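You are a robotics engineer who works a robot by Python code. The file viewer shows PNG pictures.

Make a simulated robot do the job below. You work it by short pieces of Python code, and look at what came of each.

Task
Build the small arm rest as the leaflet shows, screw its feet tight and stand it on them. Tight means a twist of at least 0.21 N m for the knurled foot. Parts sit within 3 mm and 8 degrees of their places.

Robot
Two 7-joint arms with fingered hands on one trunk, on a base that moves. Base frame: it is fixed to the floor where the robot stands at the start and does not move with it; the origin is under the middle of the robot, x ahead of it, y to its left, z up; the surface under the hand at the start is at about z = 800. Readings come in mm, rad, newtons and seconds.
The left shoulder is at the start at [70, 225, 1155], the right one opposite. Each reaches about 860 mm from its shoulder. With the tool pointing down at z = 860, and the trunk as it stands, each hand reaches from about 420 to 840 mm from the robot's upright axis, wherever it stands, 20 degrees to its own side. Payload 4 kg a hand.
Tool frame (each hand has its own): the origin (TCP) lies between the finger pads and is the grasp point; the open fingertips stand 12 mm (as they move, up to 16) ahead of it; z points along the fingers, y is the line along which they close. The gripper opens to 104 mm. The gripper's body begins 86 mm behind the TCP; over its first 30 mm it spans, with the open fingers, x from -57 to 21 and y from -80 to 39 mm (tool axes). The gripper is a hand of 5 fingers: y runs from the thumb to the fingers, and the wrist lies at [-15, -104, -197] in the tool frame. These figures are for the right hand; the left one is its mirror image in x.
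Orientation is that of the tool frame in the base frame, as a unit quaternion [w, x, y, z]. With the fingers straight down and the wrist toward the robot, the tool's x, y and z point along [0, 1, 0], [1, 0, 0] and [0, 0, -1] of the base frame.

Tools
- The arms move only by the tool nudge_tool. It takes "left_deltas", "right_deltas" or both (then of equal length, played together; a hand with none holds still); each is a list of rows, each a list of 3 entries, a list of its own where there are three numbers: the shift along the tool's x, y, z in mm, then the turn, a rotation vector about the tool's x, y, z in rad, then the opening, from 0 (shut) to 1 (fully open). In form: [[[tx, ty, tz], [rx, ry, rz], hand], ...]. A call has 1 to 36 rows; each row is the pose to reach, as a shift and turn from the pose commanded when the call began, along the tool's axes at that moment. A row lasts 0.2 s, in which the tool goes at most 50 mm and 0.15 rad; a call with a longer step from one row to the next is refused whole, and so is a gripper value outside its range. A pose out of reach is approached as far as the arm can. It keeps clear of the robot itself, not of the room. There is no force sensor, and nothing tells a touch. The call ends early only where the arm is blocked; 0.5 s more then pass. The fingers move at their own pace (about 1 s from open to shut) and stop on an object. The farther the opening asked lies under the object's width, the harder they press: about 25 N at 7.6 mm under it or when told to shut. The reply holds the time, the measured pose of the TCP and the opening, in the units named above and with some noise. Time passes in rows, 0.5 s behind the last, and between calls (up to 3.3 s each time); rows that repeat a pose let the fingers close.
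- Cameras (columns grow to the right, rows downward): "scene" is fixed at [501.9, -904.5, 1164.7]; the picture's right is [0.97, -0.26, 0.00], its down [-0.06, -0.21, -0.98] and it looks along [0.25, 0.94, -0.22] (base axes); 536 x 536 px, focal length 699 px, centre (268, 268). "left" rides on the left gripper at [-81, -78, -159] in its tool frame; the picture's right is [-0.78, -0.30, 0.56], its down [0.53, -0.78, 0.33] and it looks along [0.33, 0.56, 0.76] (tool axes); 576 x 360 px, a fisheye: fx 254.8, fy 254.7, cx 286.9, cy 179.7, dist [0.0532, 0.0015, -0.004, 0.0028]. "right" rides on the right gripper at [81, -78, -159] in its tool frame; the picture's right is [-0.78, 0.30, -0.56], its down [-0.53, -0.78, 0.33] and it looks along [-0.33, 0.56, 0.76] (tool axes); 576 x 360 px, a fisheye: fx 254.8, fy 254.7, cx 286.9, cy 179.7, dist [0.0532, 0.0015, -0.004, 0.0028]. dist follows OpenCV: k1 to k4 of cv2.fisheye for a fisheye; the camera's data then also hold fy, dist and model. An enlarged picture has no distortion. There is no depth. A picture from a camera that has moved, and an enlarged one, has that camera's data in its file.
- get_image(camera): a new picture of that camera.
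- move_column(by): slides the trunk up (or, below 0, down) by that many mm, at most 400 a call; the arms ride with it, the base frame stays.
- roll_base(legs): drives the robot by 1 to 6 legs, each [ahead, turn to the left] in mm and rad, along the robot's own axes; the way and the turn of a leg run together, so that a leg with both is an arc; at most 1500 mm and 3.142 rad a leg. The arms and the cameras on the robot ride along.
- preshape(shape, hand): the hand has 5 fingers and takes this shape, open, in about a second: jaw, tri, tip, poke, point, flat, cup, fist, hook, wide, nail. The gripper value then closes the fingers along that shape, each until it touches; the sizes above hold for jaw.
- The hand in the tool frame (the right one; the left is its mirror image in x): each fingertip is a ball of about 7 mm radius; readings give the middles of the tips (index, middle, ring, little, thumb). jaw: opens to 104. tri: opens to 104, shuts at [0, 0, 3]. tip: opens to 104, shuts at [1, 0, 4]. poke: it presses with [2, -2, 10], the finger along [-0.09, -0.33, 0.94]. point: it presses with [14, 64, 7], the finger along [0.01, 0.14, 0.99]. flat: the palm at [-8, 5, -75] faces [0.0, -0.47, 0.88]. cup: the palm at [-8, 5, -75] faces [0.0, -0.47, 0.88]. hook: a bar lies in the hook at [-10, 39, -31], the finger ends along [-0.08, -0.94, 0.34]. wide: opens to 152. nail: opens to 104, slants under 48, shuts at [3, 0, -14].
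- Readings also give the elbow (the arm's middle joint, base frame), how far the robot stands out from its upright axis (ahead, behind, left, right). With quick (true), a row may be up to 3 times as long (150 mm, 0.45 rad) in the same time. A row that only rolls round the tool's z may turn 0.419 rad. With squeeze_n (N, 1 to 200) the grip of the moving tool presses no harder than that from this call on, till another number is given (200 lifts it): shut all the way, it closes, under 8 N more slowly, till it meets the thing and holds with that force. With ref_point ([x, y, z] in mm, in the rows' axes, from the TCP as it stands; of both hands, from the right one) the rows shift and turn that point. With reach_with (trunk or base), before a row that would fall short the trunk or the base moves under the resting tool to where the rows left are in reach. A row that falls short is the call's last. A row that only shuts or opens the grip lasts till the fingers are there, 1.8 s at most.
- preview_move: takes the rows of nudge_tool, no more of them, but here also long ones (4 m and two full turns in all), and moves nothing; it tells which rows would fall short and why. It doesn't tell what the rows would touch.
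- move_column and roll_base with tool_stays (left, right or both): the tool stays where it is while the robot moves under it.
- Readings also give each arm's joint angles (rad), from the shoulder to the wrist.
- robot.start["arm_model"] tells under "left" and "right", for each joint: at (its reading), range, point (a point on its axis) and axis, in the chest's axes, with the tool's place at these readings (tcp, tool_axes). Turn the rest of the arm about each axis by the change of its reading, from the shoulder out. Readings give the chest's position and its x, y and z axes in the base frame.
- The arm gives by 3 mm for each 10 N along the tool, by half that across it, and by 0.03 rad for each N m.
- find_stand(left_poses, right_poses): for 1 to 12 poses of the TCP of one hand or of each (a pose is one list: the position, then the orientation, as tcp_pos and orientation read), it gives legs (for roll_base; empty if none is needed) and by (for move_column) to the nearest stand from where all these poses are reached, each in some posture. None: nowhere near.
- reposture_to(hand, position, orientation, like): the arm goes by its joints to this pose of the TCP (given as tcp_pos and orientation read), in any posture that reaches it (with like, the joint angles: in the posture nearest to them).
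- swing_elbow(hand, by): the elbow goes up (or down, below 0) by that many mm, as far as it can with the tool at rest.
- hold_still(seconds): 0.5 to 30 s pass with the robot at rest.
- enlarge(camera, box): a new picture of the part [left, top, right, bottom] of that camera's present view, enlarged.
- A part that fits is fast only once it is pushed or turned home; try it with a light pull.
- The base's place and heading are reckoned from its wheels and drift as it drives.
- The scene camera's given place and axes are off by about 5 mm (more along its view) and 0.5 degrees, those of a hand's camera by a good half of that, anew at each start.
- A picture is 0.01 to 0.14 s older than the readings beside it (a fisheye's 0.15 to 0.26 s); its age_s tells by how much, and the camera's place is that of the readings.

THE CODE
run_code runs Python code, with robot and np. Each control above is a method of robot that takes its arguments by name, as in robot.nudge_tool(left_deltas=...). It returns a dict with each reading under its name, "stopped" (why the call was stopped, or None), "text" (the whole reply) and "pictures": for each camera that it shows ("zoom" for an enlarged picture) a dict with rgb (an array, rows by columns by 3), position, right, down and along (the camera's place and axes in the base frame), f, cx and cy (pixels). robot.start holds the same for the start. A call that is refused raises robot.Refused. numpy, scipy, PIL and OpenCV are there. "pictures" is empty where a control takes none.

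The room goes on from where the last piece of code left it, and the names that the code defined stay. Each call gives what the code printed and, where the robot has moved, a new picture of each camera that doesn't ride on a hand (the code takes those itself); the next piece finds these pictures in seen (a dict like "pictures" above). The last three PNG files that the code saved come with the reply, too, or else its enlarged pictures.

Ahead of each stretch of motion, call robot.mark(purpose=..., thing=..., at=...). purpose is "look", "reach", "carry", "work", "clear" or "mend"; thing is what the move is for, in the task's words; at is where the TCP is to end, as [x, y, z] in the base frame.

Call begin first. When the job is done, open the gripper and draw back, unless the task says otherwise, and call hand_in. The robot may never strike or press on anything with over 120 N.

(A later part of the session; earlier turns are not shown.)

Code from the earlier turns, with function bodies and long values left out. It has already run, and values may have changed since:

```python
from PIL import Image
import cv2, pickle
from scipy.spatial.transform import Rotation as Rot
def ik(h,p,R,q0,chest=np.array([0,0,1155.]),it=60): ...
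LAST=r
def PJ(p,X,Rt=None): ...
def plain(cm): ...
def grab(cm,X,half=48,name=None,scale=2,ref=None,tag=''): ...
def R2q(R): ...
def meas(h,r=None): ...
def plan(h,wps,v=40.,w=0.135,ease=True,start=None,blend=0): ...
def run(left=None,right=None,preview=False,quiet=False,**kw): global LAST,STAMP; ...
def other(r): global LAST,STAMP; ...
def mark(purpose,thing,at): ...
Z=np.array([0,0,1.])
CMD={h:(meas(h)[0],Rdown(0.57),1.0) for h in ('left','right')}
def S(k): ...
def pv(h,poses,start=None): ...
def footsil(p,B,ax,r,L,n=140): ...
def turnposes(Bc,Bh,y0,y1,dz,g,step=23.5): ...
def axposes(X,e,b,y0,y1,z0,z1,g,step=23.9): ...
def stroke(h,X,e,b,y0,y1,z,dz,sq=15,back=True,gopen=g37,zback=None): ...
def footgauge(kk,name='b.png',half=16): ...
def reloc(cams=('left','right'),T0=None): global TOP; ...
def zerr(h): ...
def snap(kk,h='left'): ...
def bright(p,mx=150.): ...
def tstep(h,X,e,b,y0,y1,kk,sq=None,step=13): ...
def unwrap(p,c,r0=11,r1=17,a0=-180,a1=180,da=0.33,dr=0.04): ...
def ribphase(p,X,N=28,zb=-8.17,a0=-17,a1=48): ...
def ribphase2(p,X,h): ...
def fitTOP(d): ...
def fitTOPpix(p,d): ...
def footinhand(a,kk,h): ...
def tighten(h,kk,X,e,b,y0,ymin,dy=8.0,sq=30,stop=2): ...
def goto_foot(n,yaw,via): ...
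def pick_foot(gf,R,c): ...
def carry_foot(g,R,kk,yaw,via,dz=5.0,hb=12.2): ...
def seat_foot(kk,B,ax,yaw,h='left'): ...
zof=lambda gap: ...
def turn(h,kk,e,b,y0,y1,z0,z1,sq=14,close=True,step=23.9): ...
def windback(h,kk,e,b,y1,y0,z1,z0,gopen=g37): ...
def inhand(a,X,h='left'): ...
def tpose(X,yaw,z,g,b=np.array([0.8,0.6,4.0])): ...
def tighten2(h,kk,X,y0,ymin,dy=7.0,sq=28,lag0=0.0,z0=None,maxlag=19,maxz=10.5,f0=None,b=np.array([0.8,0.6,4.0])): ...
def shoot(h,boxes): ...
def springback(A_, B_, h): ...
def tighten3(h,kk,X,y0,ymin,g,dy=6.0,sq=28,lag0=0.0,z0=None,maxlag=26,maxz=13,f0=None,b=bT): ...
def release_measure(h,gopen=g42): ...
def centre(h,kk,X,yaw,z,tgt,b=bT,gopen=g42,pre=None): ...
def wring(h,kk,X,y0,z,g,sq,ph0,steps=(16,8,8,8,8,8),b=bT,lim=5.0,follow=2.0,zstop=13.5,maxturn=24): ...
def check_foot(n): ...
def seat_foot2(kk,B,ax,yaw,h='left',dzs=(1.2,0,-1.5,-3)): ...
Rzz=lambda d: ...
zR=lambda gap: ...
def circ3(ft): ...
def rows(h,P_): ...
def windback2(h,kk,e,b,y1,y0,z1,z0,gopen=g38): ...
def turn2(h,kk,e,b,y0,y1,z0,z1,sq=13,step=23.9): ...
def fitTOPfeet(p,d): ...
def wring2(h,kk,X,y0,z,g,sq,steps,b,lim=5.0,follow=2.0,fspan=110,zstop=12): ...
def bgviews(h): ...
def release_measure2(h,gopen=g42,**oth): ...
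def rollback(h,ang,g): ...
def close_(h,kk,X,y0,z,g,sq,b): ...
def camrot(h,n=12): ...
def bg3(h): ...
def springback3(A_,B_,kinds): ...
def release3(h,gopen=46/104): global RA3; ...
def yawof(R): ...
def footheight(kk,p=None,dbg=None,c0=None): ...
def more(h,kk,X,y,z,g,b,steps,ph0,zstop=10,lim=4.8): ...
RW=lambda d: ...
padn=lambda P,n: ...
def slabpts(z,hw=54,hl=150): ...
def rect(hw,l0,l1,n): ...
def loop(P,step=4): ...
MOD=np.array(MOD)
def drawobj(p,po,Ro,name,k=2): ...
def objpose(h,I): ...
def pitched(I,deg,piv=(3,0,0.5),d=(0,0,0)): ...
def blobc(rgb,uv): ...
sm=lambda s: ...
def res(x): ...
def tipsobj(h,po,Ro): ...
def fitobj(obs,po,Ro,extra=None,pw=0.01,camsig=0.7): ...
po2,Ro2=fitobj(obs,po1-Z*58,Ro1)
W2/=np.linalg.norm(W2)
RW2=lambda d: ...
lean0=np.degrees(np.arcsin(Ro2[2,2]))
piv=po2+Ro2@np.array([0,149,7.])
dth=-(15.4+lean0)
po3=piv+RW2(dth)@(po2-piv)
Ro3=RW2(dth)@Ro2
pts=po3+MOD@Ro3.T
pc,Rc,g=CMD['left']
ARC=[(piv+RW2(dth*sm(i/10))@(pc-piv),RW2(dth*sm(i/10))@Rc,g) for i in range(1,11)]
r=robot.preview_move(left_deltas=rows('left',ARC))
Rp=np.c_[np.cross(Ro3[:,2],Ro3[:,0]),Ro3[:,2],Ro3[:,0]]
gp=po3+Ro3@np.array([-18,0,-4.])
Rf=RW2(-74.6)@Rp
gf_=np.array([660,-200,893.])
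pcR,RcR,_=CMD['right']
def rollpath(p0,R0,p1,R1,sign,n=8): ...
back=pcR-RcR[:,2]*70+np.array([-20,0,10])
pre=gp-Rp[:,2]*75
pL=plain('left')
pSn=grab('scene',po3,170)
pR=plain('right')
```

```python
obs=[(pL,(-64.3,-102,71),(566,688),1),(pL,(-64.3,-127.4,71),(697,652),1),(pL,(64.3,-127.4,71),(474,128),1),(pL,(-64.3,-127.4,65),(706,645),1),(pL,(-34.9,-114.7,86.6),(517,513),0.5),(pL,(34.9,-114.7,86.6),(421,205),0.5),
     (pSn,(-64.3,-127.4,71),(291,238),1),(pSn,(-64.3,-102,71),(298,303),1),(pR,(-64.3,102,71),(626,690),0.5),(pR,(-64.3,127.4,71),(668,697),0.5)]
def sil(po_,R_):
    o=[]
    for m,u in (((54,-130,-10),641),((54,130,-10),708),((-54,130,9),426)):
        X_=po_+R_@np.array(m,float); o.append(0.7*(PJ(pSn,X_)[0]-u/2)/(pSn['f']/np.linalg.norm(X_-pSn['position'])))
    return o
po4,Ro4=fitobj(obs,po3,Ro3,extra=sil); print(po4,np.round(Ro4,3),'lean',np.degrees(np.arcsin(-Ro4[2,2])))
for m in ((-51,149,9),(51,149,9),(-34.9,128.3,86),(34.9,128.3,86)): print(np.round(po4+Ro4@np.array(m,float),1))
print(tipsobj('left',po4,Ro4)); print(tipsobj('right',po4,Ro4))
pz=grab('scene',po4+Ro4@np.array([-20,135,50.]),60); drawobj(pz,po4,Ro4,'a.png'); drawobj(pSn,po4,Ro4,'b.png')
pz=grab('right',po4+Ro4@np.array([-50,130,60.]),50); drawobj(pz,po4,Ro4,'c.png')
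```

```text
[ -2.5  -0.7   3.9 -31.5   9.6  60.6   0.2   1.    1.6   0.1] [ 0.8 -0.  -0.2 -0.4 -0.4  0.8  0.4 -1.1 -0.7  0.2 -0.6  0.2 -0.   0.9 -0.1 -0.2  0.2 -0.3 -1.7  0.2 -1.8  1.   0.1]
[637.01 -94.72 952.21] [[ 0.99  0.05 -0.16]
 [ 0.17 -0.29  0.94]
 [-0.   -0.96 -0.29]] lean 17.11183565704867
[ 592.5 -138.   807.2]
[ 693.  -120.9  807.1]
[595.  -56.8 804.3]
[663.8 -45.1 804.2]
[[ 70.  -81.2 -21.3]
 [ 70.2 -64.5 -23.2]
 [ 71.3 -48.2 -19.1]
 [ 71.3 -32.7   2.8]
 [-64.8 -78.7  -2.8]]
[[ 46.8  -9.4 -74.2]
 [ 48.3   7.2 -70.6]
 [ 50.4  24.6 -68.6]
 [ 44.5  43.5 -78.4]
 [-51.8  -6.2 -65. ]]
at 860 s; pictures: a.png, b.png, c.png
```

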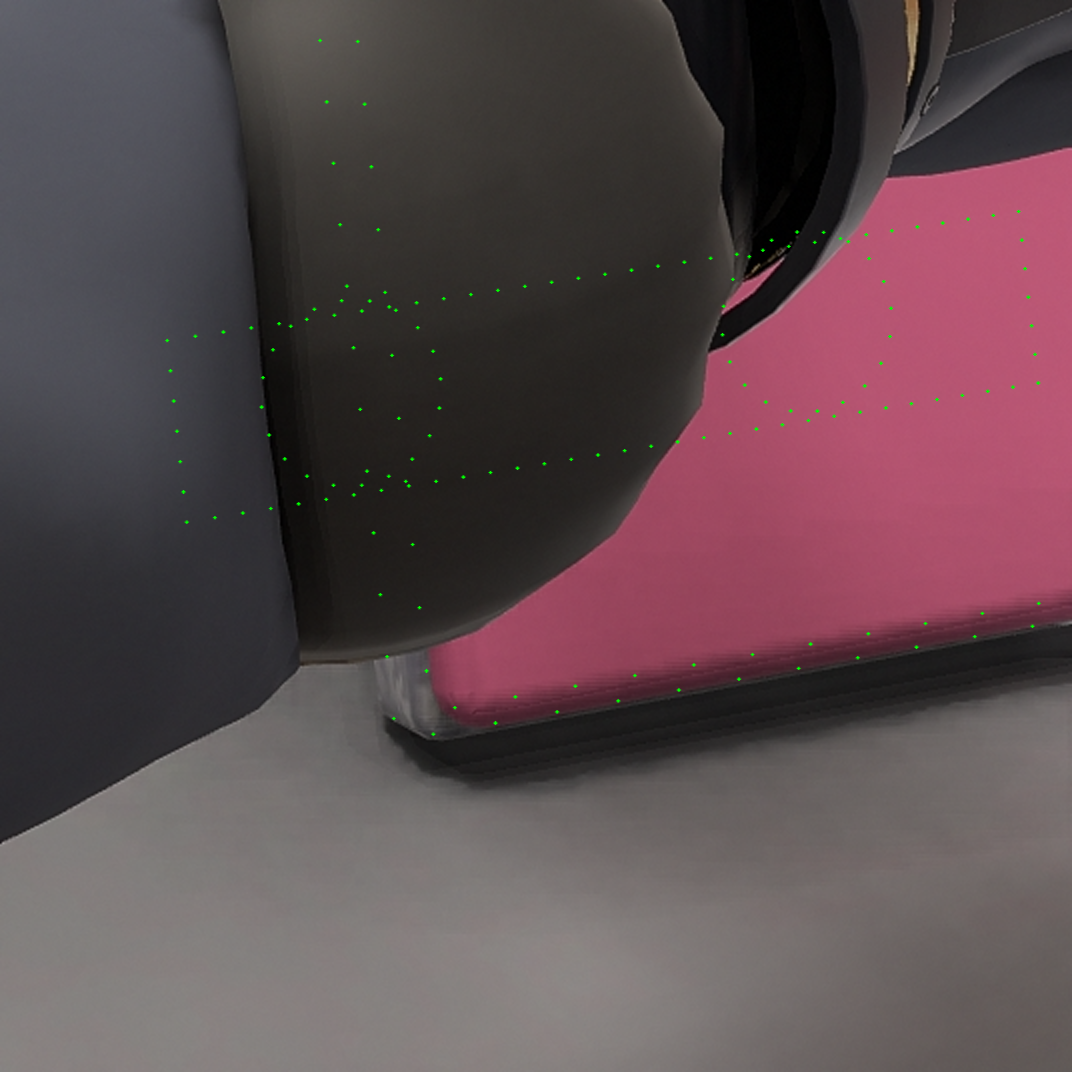

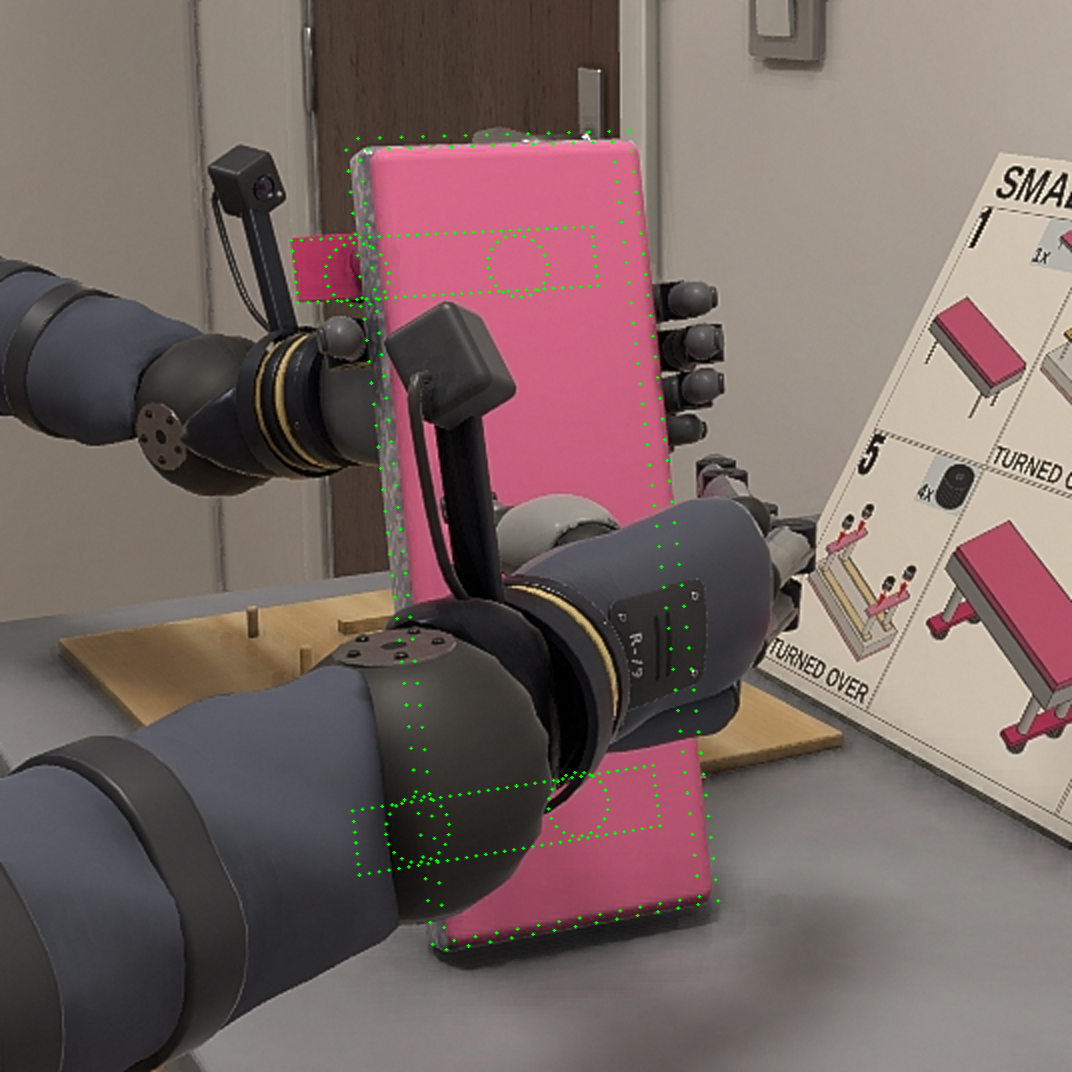

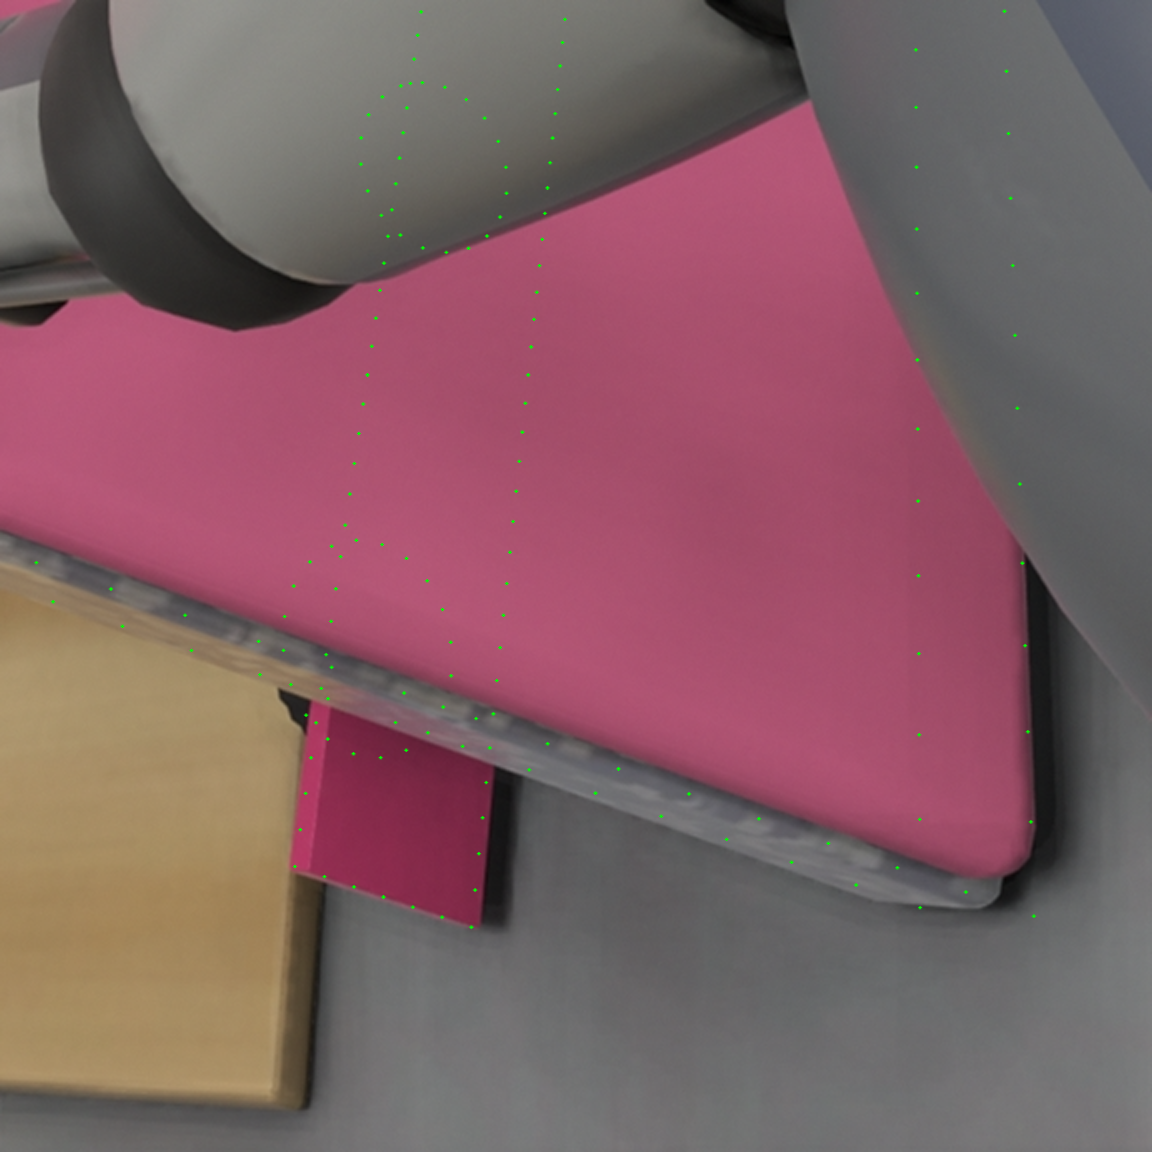

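```python
def handspheres(h,op,ztip=3):
    o=op/2+7; sp=[]
    def cap(a,b,r,n=5): sp.extend([(np.array(a,float)+(np.array(b,float)-np.array(a,float))*t,r) for t in np.linspace(0,1,n)])
    for x,dz in ((6,0),(-11,0),(-28,-3),(-43,-20)):
        cap((x,o,ztip+dz+2),(x,o+6,ztip+dz-22),9.5); cap((x,o+6,ztip+dz-22),(x*1.1,(o+45)/2+3,-48),10); cap((x*1.1,(o+45)/2+3,-48),(x*1.1,26,-88),11)
    cap((0,-o,ztip+2),(0,-o-2,ztip-22),10); cap((0,-o-2,ztip-22),(2,-(o+30)/2-3,-48),12); cap((2,-(o+30)/2-3,-48),(3,-30,-90),19)
    for x in (0,-18,-36): cap((x,15,-95),(x*0.6-5,-50,-135),22)
    cap((-15,-55,-140),(-15,-104,-197),45); cap((30,-80,-160),(81,-78,-159),12); sp.append((np.array([85.,-83,-168]),30))
    P=np.array([s_[0] for s_ in sp]); r=np.array([s_[1] for s_ in sp])
    if h=='left': P[:,0]*=-1
    return P,r
BOX=[((0,0,0),(54,150,11)),((0,0,-15),(51,147,4))]+[((0,s_*114.7,68),(64.3,12.7,3)) for s_ in (-1,1)]+[((w_,s_*114.7,38),(10,10,27)) for s_ in (-1,1) for w_ in (-35,35)]+[((w_,s_*114.7,79),(14,14,8)) for s_ in (-1,1) for w_ in (-35,35)]+[((w_,0,12.5),(11,135,1.5)) for w_ in (-35,35)]
def clear(h,p_,R_,op,po,Ro,ztip=3):
    P,r=handspheres(h,op,ztip); Wp=p_+P@R_.T; Q=(Wp-po)@Ro; d=np.full(len(P),1e9)
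    for c,hs in BOX:
        q=np.abs(Q-np.array(c))-np.array(hs); d=np.minimum(d,np.linalg.norm(np.maximum(q,0),axis=1)+np.minimum(q.max(1),0))
    return (d-r).min(),(Wp[:,2]-r).min()-802
po4b=po4-Z*2
pc,Rc,g=CMD['left']; nn=Ro4[:,2]; ll=Ro4[:,1]
PL=[(pc,Rc,1.0)]+plan('left',[(pc+ll*12+nn*6,Rc,1.0,7),(pc+ll*16+nn*50,Rc,1.0,18),(pc+ll*6+nn*135,Rc,1.0,30),(np.array([600,150,1030.]),Rc,1.0)],v=40,blend=0.6,start=(pc,Rc,1.0))
offLm=np.array([-2.5,-1.2,1.4])
print('left',[tuple(np.round(clear('left',p_+offLm,R_,148,po4b,Ro4,-11)).astype(int)) for p_,R_,g in PL])
Rp=np.c_[np.cross(Ro4[:,2],Ro4[:,0]),Ro4[:,2],Ro4[:,0]]; gp=po4b+Ro4@np.array([-18,-4,-4.]); print(gp)
pcR,RcR,_=CMD['right']; pre=gp-Rp[:,2]*72
rv=Rot.from_matrix(Rp@RcR.T).as_rotvec(); a=np.linalg.norm(rv); u=rv/a
if u@np.array([1,1,0])>0: rv=-u*(2*np.pi-a)
print(np.degrees(np.linalg.norm(rv)))
NR=26; PR=[]; c1=np.array([590,-260,990.]); c2=np.array([490,-190,965.])
for i in range(1,NR+1):
    s=i/NR; t=sm(s)*0.6+0.4*s; p_=(1-t)**3*pcR+3*t*(1-t)**2*c1+3*t*t*(1-t)*c2+t**3*pre
    f=np.interp(s,[0,0.06,0.94,1],[0,0.035,0.965,1]); PR.append((p_,Rot.from_rotvec(rv*f).as_matrix()@RcR,0.62))
print('right',[tuple(np.round(clear('right',p_,R_,66 if i>4 else 104,po4b,Ro4)).astype(int).tolist()) for i,(p_,R_,g) in enumerate(PR)])
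print(max(np.linalg.norm(Rot.from_matrix(b[1]@a_[1].T).as_rotvec()) for a_,b in zip(PR,PR[1:])))
print('in',[tuple(np.round(clear('right',gp-Rp[:,2]*d,Rp,66,po4b,Ro4)).astype(int).tolist()) for d in (72,50,30,15,0)],clear('right',gp,Rp,30,po4b,Ro4))
r=robot.preview_move(left_deltas=rows('left',padn(PL,NR)),right_deltas=rows('right',PR)); print(len(PL),r['text'].split('\n')[0][:400])
```

```text
left [(np.int64(-4), np.int64(118)), (np.int64(-1), np.int64(115)), (np.int64(5), np.int64(108)), (np.int64(9), np.int64(102)), (np.int64(11), np.int64(96)), (np.int64(13), np.int64(89)), (np.int64(19), np.int64(84)), (np.int64(28), np.int64(79)), (np.int64(39), np.int64(75)), (np.int64(53), np.int64(84)), (np.int64(78), np.int64(98)), (np.int64(106), np.int64(112)), (np.int64(120), np.int64(119))]
[ 619.72 -100.34  955.23]
193.40276178328438
right [(41, 117), (47, 124), (54, 133), (61, 142), (69, 144), (70, 148), (71, 145), (71, 142), (69, 140), (65, 138), (61, 136), (57, 134), (54, 133), (52, 132), (49, 132), (45, 132), (42, 133), (38, 134), (36, 129), (34, 116), (33, 105), (33, 94), (32, 84), (31, 76), (31, 70), (30, 67)]
0.13720406150694003
in [(30, 67), (17, 67), (13, 67), (12, 67), (8, 67)] (np.float64(-5.499999999999986), np.float64(66.6086799155214))
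13 every row is in reach
at 860 s; pictures: scene
```

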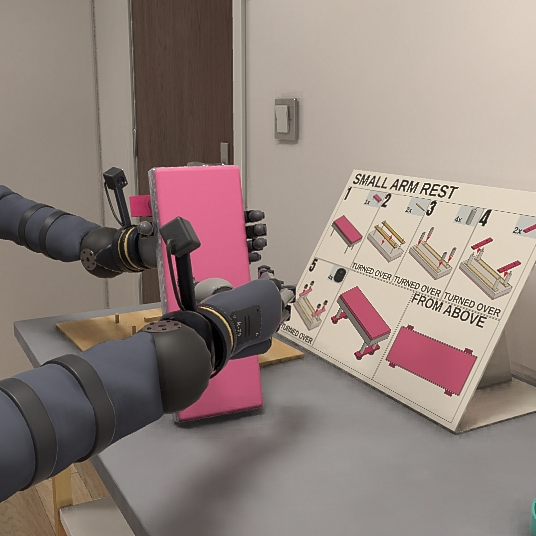

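```python
ref_=grab('scene',po4,170)['rgb'].copy()
mark('clear','arm rest',PL[-1][0])
run(left=PL[:5]+[PL[4]])
r=other(robot.preshape(shape='jaw',hand='right')); CMD['right']=(CMD['right'][0],CMD['right'][1],1.0)
now=grab('scene',po4,170)['rgb']
im=np.dstack([cv2.cvtColor(ref_,cv2.COLOR_RGB2GRAY),cv2.cvtColor(now,cv2.COLOR_RGB2GRAY),cv2.cvtColor(now,cv2.COLOR_RGB2GRAY)])
Image.fromarray(im).resize((1072,1072),Image.LANCZOS).save('a.png'); drawobj(plain('left'),po4,Ro4,'b.png'); print(tipsobj('left',po4,Ro4))
```

```text
left tcp [ 637.1  -65.  1006.3] err [-1.11 -2.59 -0.25] rot err mrad [-1.92  2.05  0.89] grip 151.3 elbow [307.5, 317.9, 1037.2] chest z 1234.1 t 863.0
[[ 88.8 -65.   15.9]
 [ 89.3 -48.8  15.7]
 [ 90.1 -32.2  19.9]
 [ 84.6 -15.6  40.9]
 [-76.7 -62.6  38.6]]
at 867 s; pictures: scene, a.png, b.png
```

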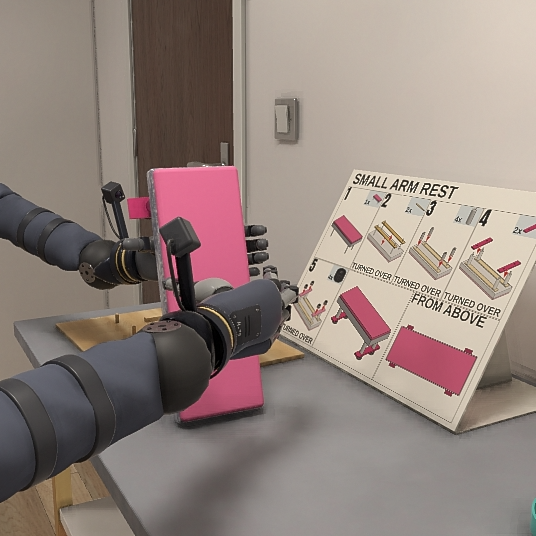

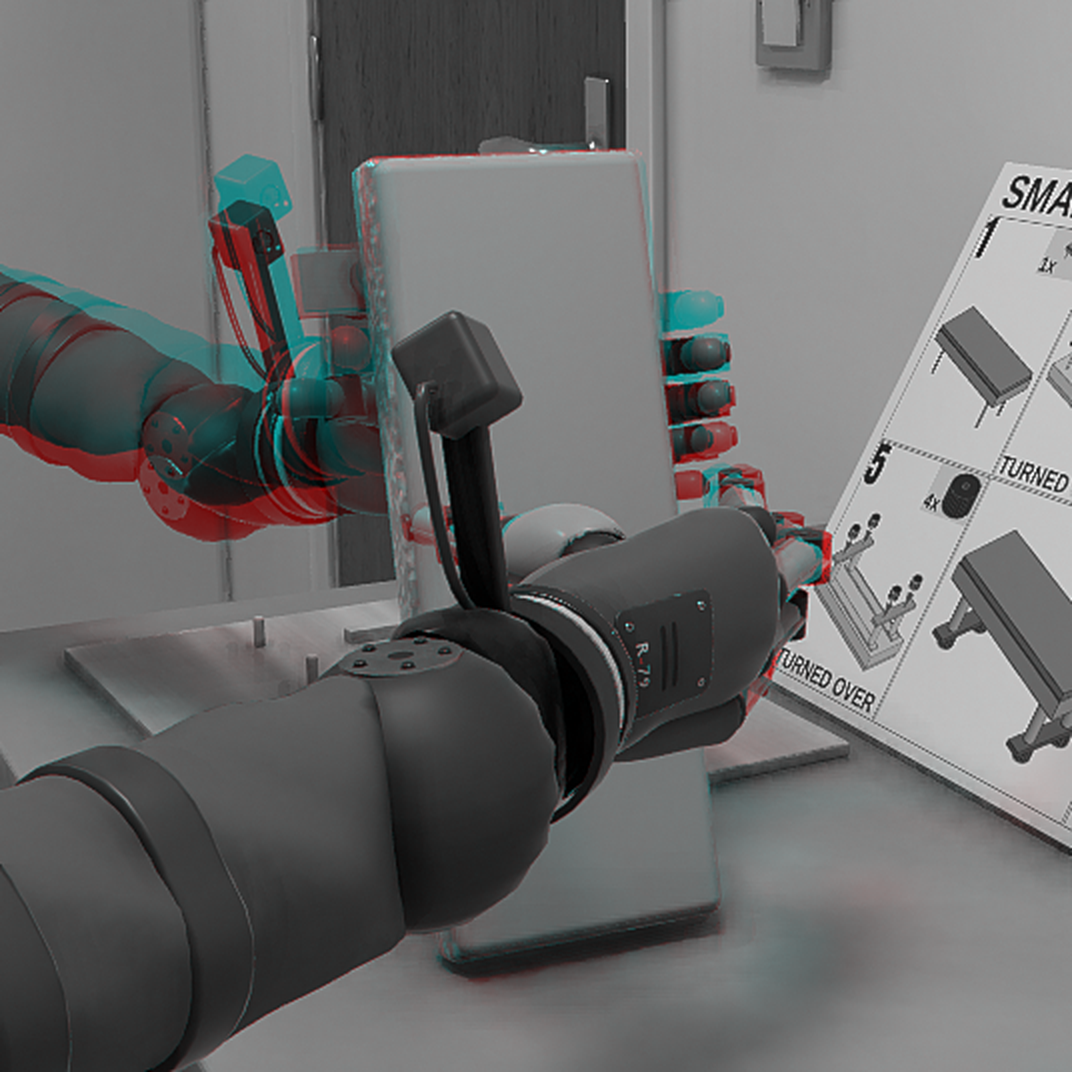

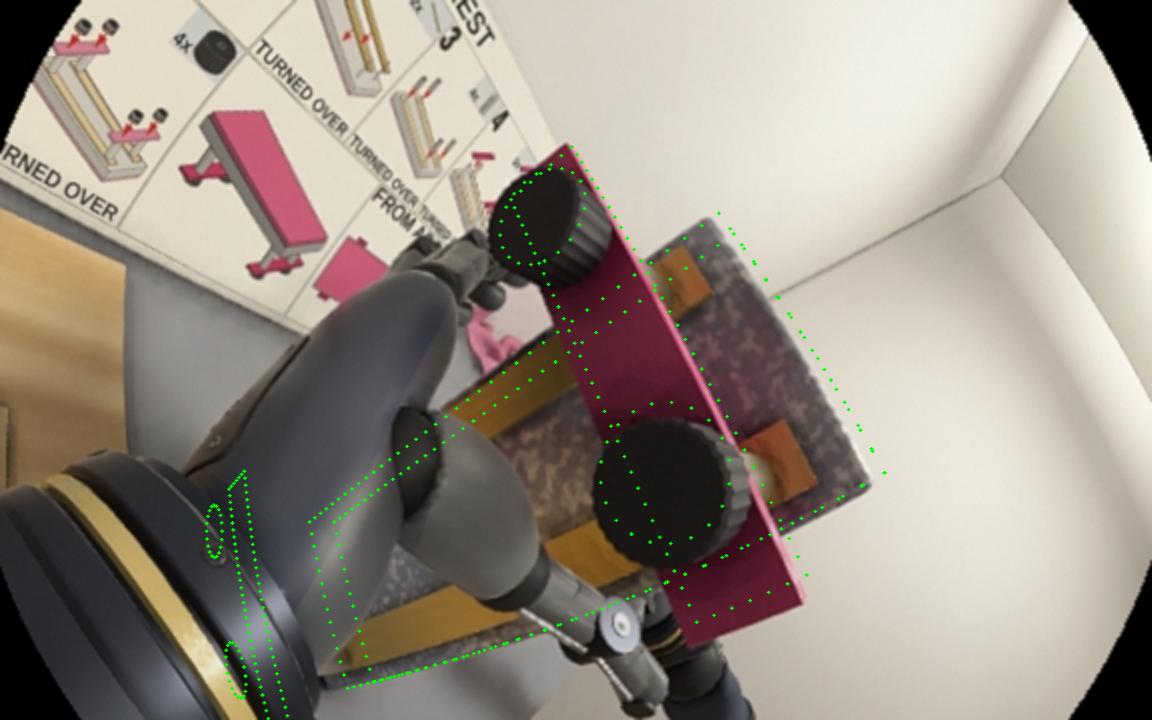

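```python
pL=plain('left'); pSn=grab('scene',po4,170); pR=plain('right')
obs=[(pL,(-64.3,-102,71),(688,646),1),(pL,(-64.3,-127.4,71),(803,602),1),(pL,(64.3,-127.4,71),(566,145),1),(pL,(-34.9,-114.7,86.6),(660,494),0.5),(pL,(34.9,-114.7,86.6),(535,221),0.5),
     (pSn,(-64.3,-127.4,71),(293,251),1),(pSn,(-64.3,-102,71),(300,316),1),(pR,(-64.3,102,71),(626,690),0.4),(pR,(-64.3,127.4,71),(668,697),0.4)]
def sil(po_,R_):
    o=[]
    for m,u in (((54,-130,-10),645),((54,130,-10),717),((-54,130,9),436)):
        X_=po_+R_@np.array(m,float); o.append(0.5*(PJ(pSn,X_)[0]-u/2)/(pSn['f']/np.linalg.norm(X_-pSn['position'])))
    for w_ in (-34.9,34.9): o.append(0.7*((po_+R_@np.array([w_,128.5,86.4]))[2]-802))
    return o
po5,Ro5=fitobj(obs,po4,Ro4,extra=sil); print(po5,np.round(Ro5,3),'lean',np.degrees(np.arcsin(-Ro5[2,2])))
for m in ((-51,149,9),(51,149,9),(-34.9,128.3,86),(34.9,128.3,86)): print(np.round(po5+Ro5@np.array(m,float),1))
tp,tR=meas('left')[:2]; print(clear('left',tp,tR,151,po5,Ro5,-11))
drawobj(pL,po5,Ro5,'a.png'); drawobj(pSn,po5,Ro5,'b.png'); drawobj(pR,po5,Ro5,'c.png')
```

```text
[ 0.9  3.7 -1.9  2.4 -1.1 31.3 -0.6  2.1  1.1  0.2] [ 0.9 -0.9  0.3 -0.9 -0.5  0.7 -0.3  0.2 -0.4  0.1 -0.4  1.3 -0.3  0.1  0.1 -0.3 -1.5 -0.  -1.6  0.5  0.4  0.1  0.1]
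[637.91 -91.01 950.28] [[ 0.98  0.06 -0.19]
 [ 0.2  -0.29  0.94]
 [ 0.   -0.96 -0.29]] lean 16.987123903744017
[ 594.9 -135.4  805.1]
[ 694.9 -115.1  805.2]
[594.9 -54.1 802.4]
[663.3 -40.2 802.5]
(np.float64(14.03194727423665), np.float64(93.74809705527821))
at 870 s; pictures: a.png, b.png, c.png
```

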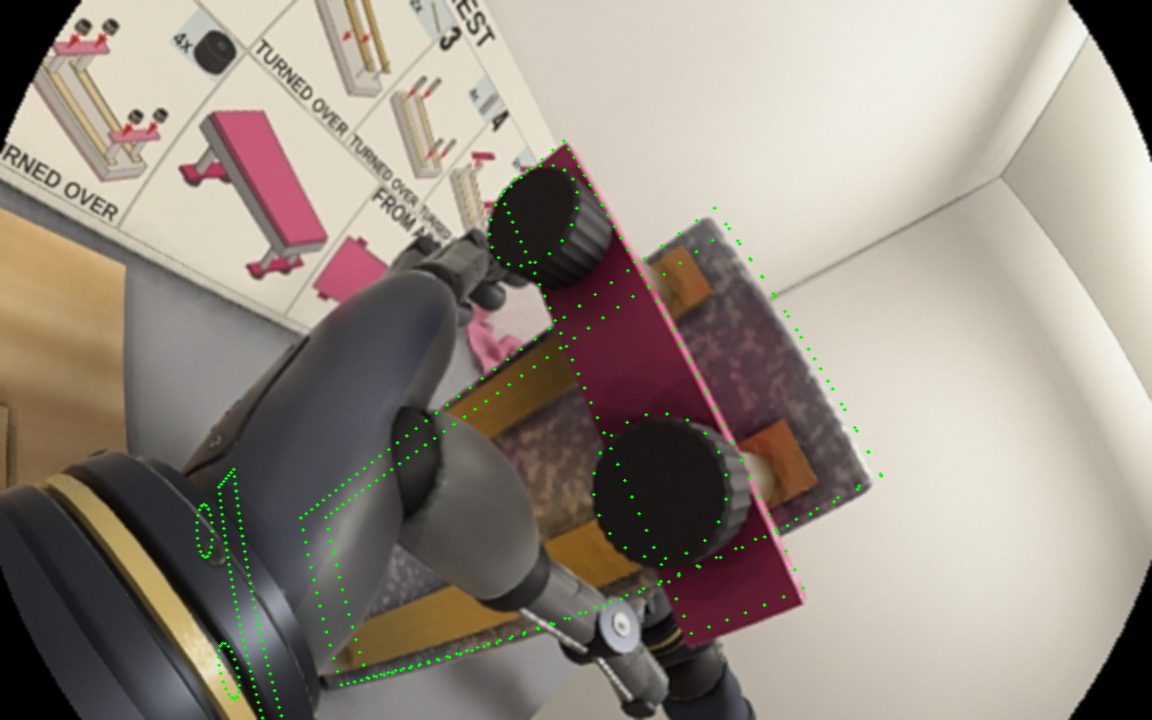

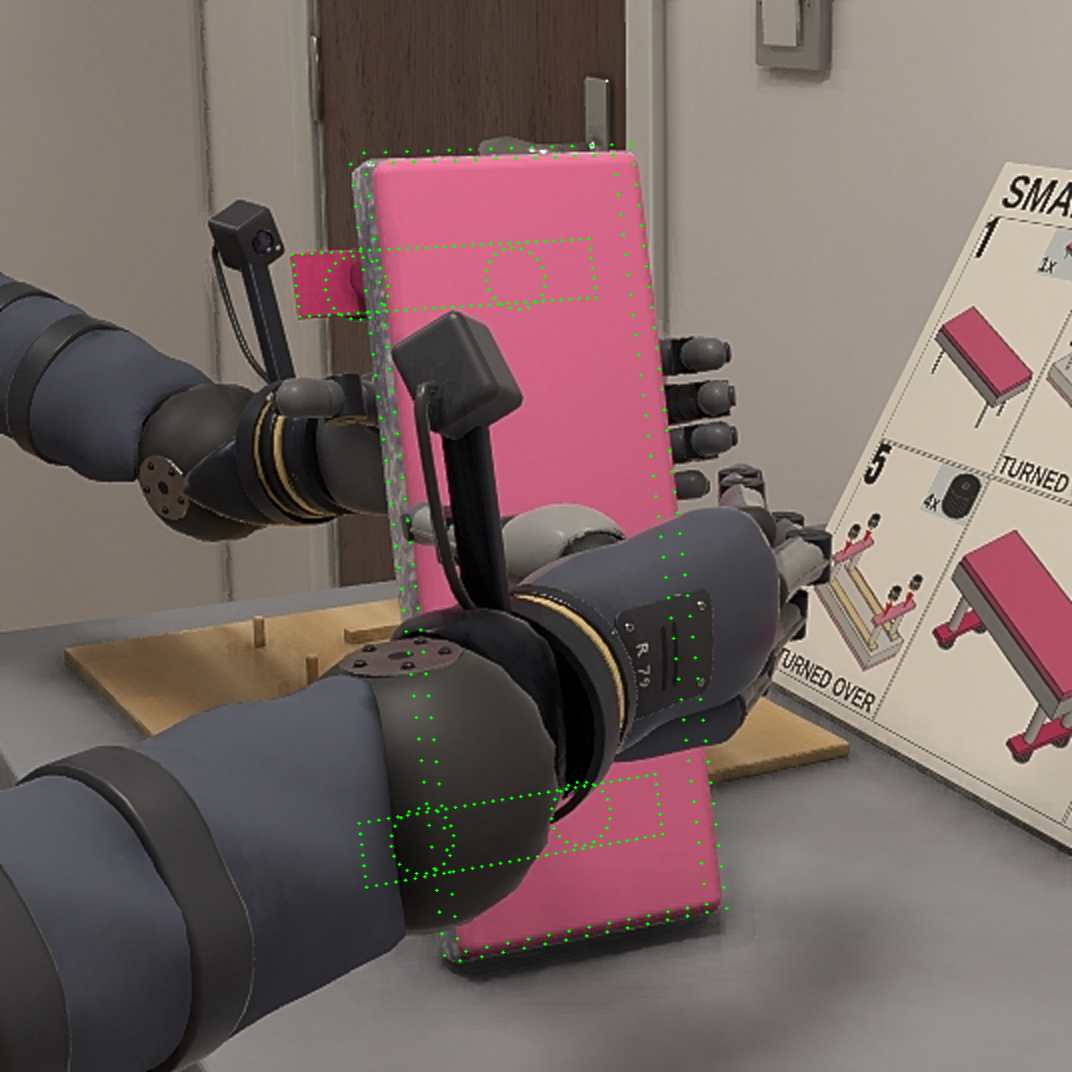

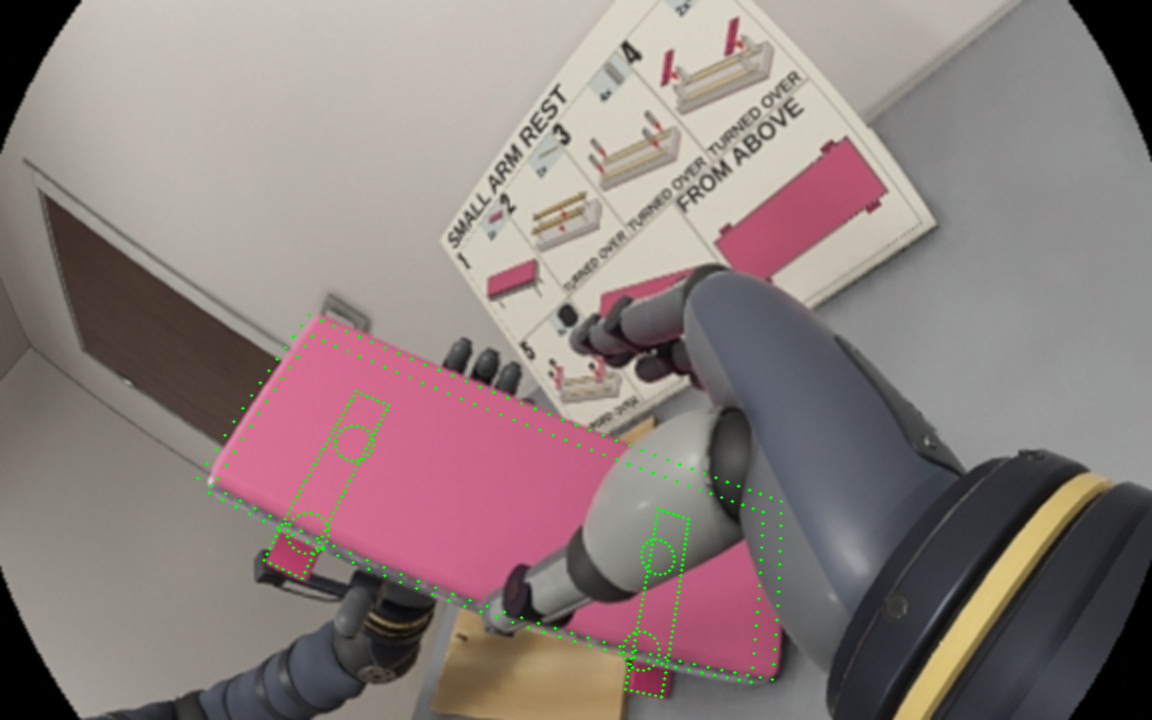

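```python
Rp=np.c_[np.cross(Ro5[:,2],Ro5[:,0]),Ro5[:,2],Ro5[:,0]]; gp=po5+Ro5@np.array([-18,3,-4.]); pre=gp-Rp[:,2]*72
pcR,RcR,_=CMD['right']
rv=Rot.from_matrix(Rp@RcR.T).as_rotvec(); a=np.linalg.norm(rv); u=rv/a
if u@np.array([1,1,0])>0: rv=-u*(2*np.pi-a)
PR=[]; gj=70/104
for i in range(1,NR+1):
    s=i/NR; t=sm(s)*0.6+0.4*s; p_=(1-t)**3*pcR+3*t*(1-t)**2*c1+3*t*t*(1-t)*c2+t**3*pre
    f=np.interp(s,[0,0.06,0.94,1],[0,0.035,0.965,1]); PR.append((p_,Rot.from_rotvec(rv*f).as_matrix()@RcR,gj))
pc,Rc,g=CMD['left']; nn=Ro5[:,2]; ll=Ro5[:,1]
PL=plan('left',[(pc+ll*2+nn*50,Rc,1.0,20),(pc-ll*8+nn*110,Rc,1.0,30),(np.array([590,160,1030.]),Rc,0.8)],v=36,blend=0.6)
print('left',[int(clear('left',p_+offLm,R_,150,po5,Ro5,-11)[0]) for p_,R_,g in PL])
cl=[clear('right',p_,R_,70 if i>4 else 104,po5,Ro5) for i,(p_,R_,g) in enumerate(PR)]; print(np.min(cl,0))
r=robot.preview_move(left_deltas=rows('left',padn(PL,NR)),right_deltas=rows('right',PR)); print(len(PL),r['text'].split('\n')[0][:400])
assert 'every row' in r['text'] and np.min(cl,0)[0]>20
mark('reach','arm rest',gp)
run(left=padn(PL,NR+1),right=PR+[PR[-1]])
pL=plain('left'); pSn=grab('scene',po5,170); pR=plain('right')
drawobj(pL,po5,Ro5,'a.png'); drawobj(pSn,po5,Ro5,'b.png'); drawobj(pR,po5,Ro5,'c.png'); print(tipsobj('right',po5,Ro5),LAST['right_joint angles'])
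```

```text
left [12, 14, 22, 30, 37, 46, 65, 87, 112, 124]
[31.61 59.46]
10 every row is in reach
left tcp [ 588.3  157.5 1028.3] err [-1.7 -2.5 -1.7] rot err mrad [-1.92  2.05  0.89] grip 121.5 elbow [247.8, 389.7, 1167.8] chest z 1234.0 t 878.7
right tcp [ 551.7 -115.2  948.2] err [ 1.07 -1.71 -0.36] rot err mrad [-2.08  2.56 -1.09] grip 71.5 elbow [242.9, -521.2, 938.2] chest z 1234.0 t 878.7
[[ -85.4   10.1   36.2]
 [ -85.1   -6.7   37.6]
 [ -89.3  -23.8   37.1]
 [-102.2  -38.8   40. ]
 [ -86.1    4.5  -49. ]] [0.037, 0.487, -1.009, 2.231, -0.36, -0.529, -1.169]
at 879 s; pictures: scene, a.png, b.png, c.png
```

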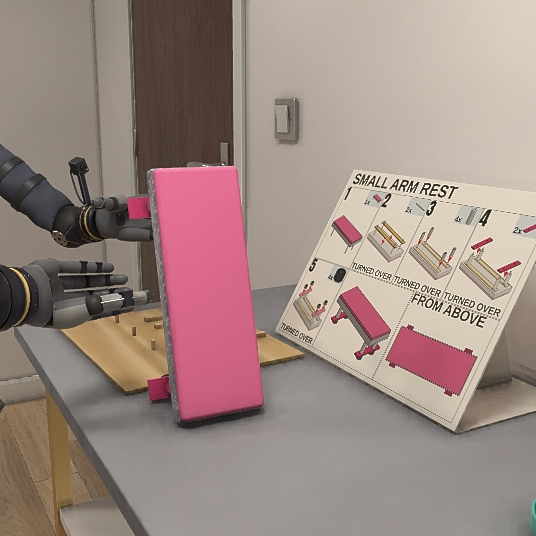

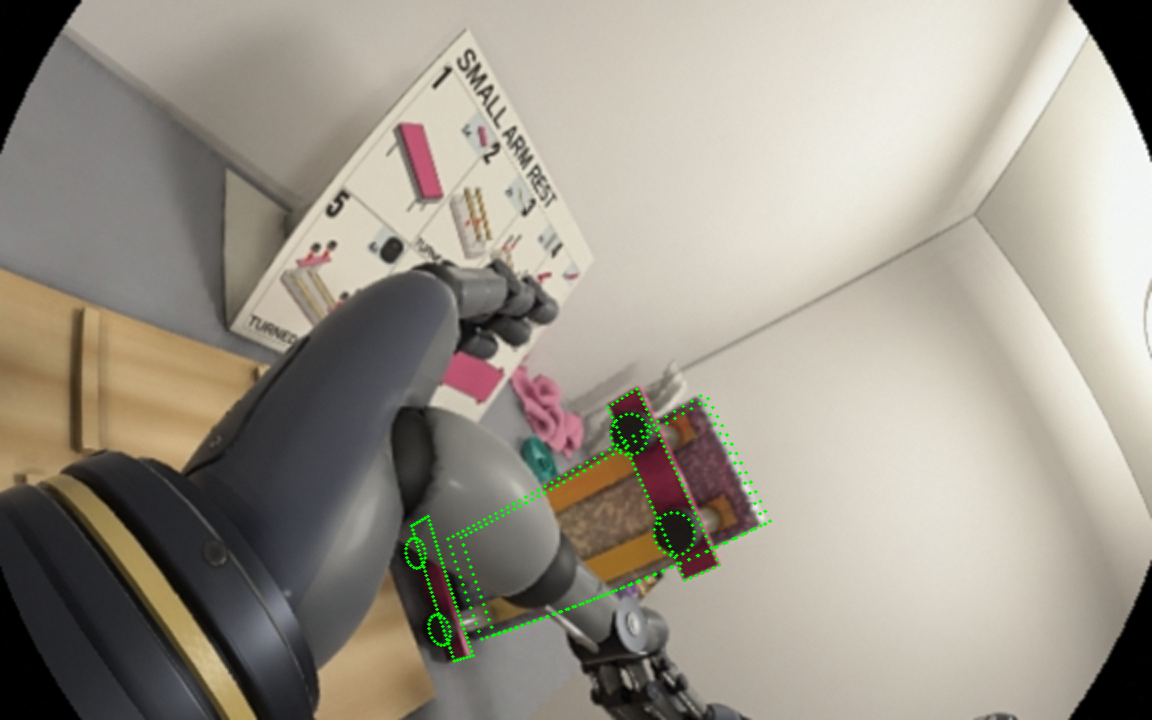

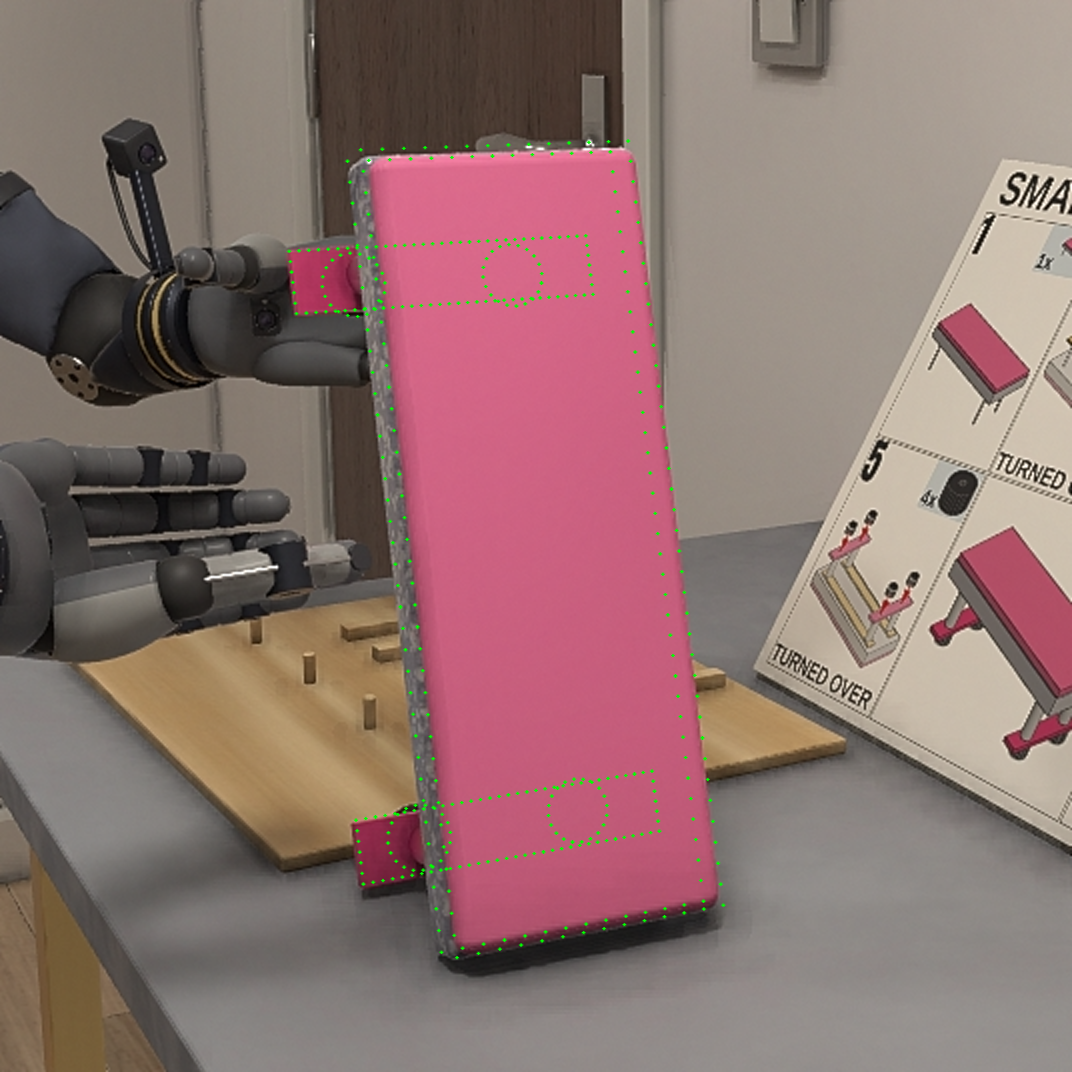

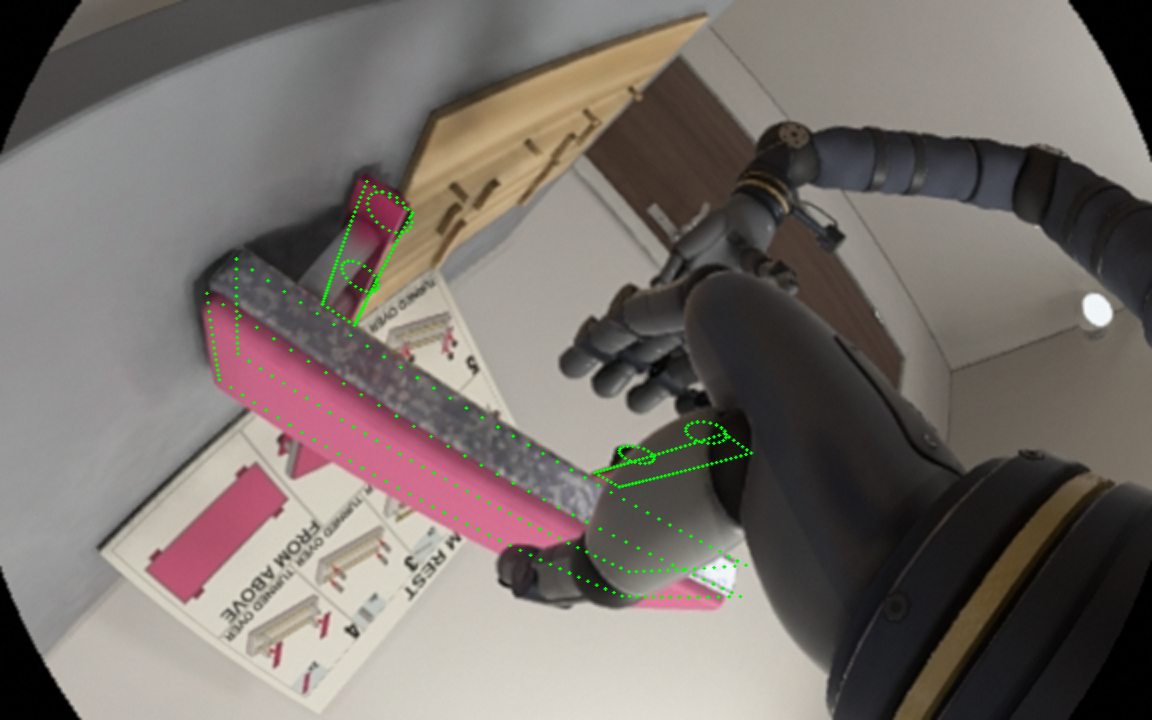

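```python
gp=po5+Ro5@np.array([-13,4,-4.]); gpc=gp+np.array([0.0,2.0,0.3])
print([tuple(np.round(clear('right',gp-Rp[:,2]*d,Rp,62,po5,Ro5)).astype(int).tolist()) for d in (60,40,20,10,0)])
P_=plan('right',[(gpc-Rp[:,2]*40,Rp,gj),(gpc,Rp,60/104,12)],v=20,blend=0.5)
run(right=P_+[P_[-1]]*2)
print(tipsobj('right',po5,Ro5))
pR=plain('right'); drawobj(pR,po5,Ro5,'a.png'); drawobj(grab('scene',po5,170),po5,Ro5,'b.png')
```

```text
[(17, 59), (11, 59), (10, 59), (10, 59), (5, 59)]
right tcp [626.7 -96.1 947.1] err [ 0.54  0.39 -0.82] rot err mrad [-2.08  2.56 -1.09] grip 61.3 elbow [312.5, -504.4, 942.0] chest z 1234.0 t 880.6
[[ -8.6   9.8  35.7]
 [ -7.8  -7.1  35.3]
 [-11.3 -23.7  37.1]
 [-23.8 -38.7  37.7]
 [ -8.7   3.7 -40. ]]
at 881 s; pictures: scene, a.png, b.png
```

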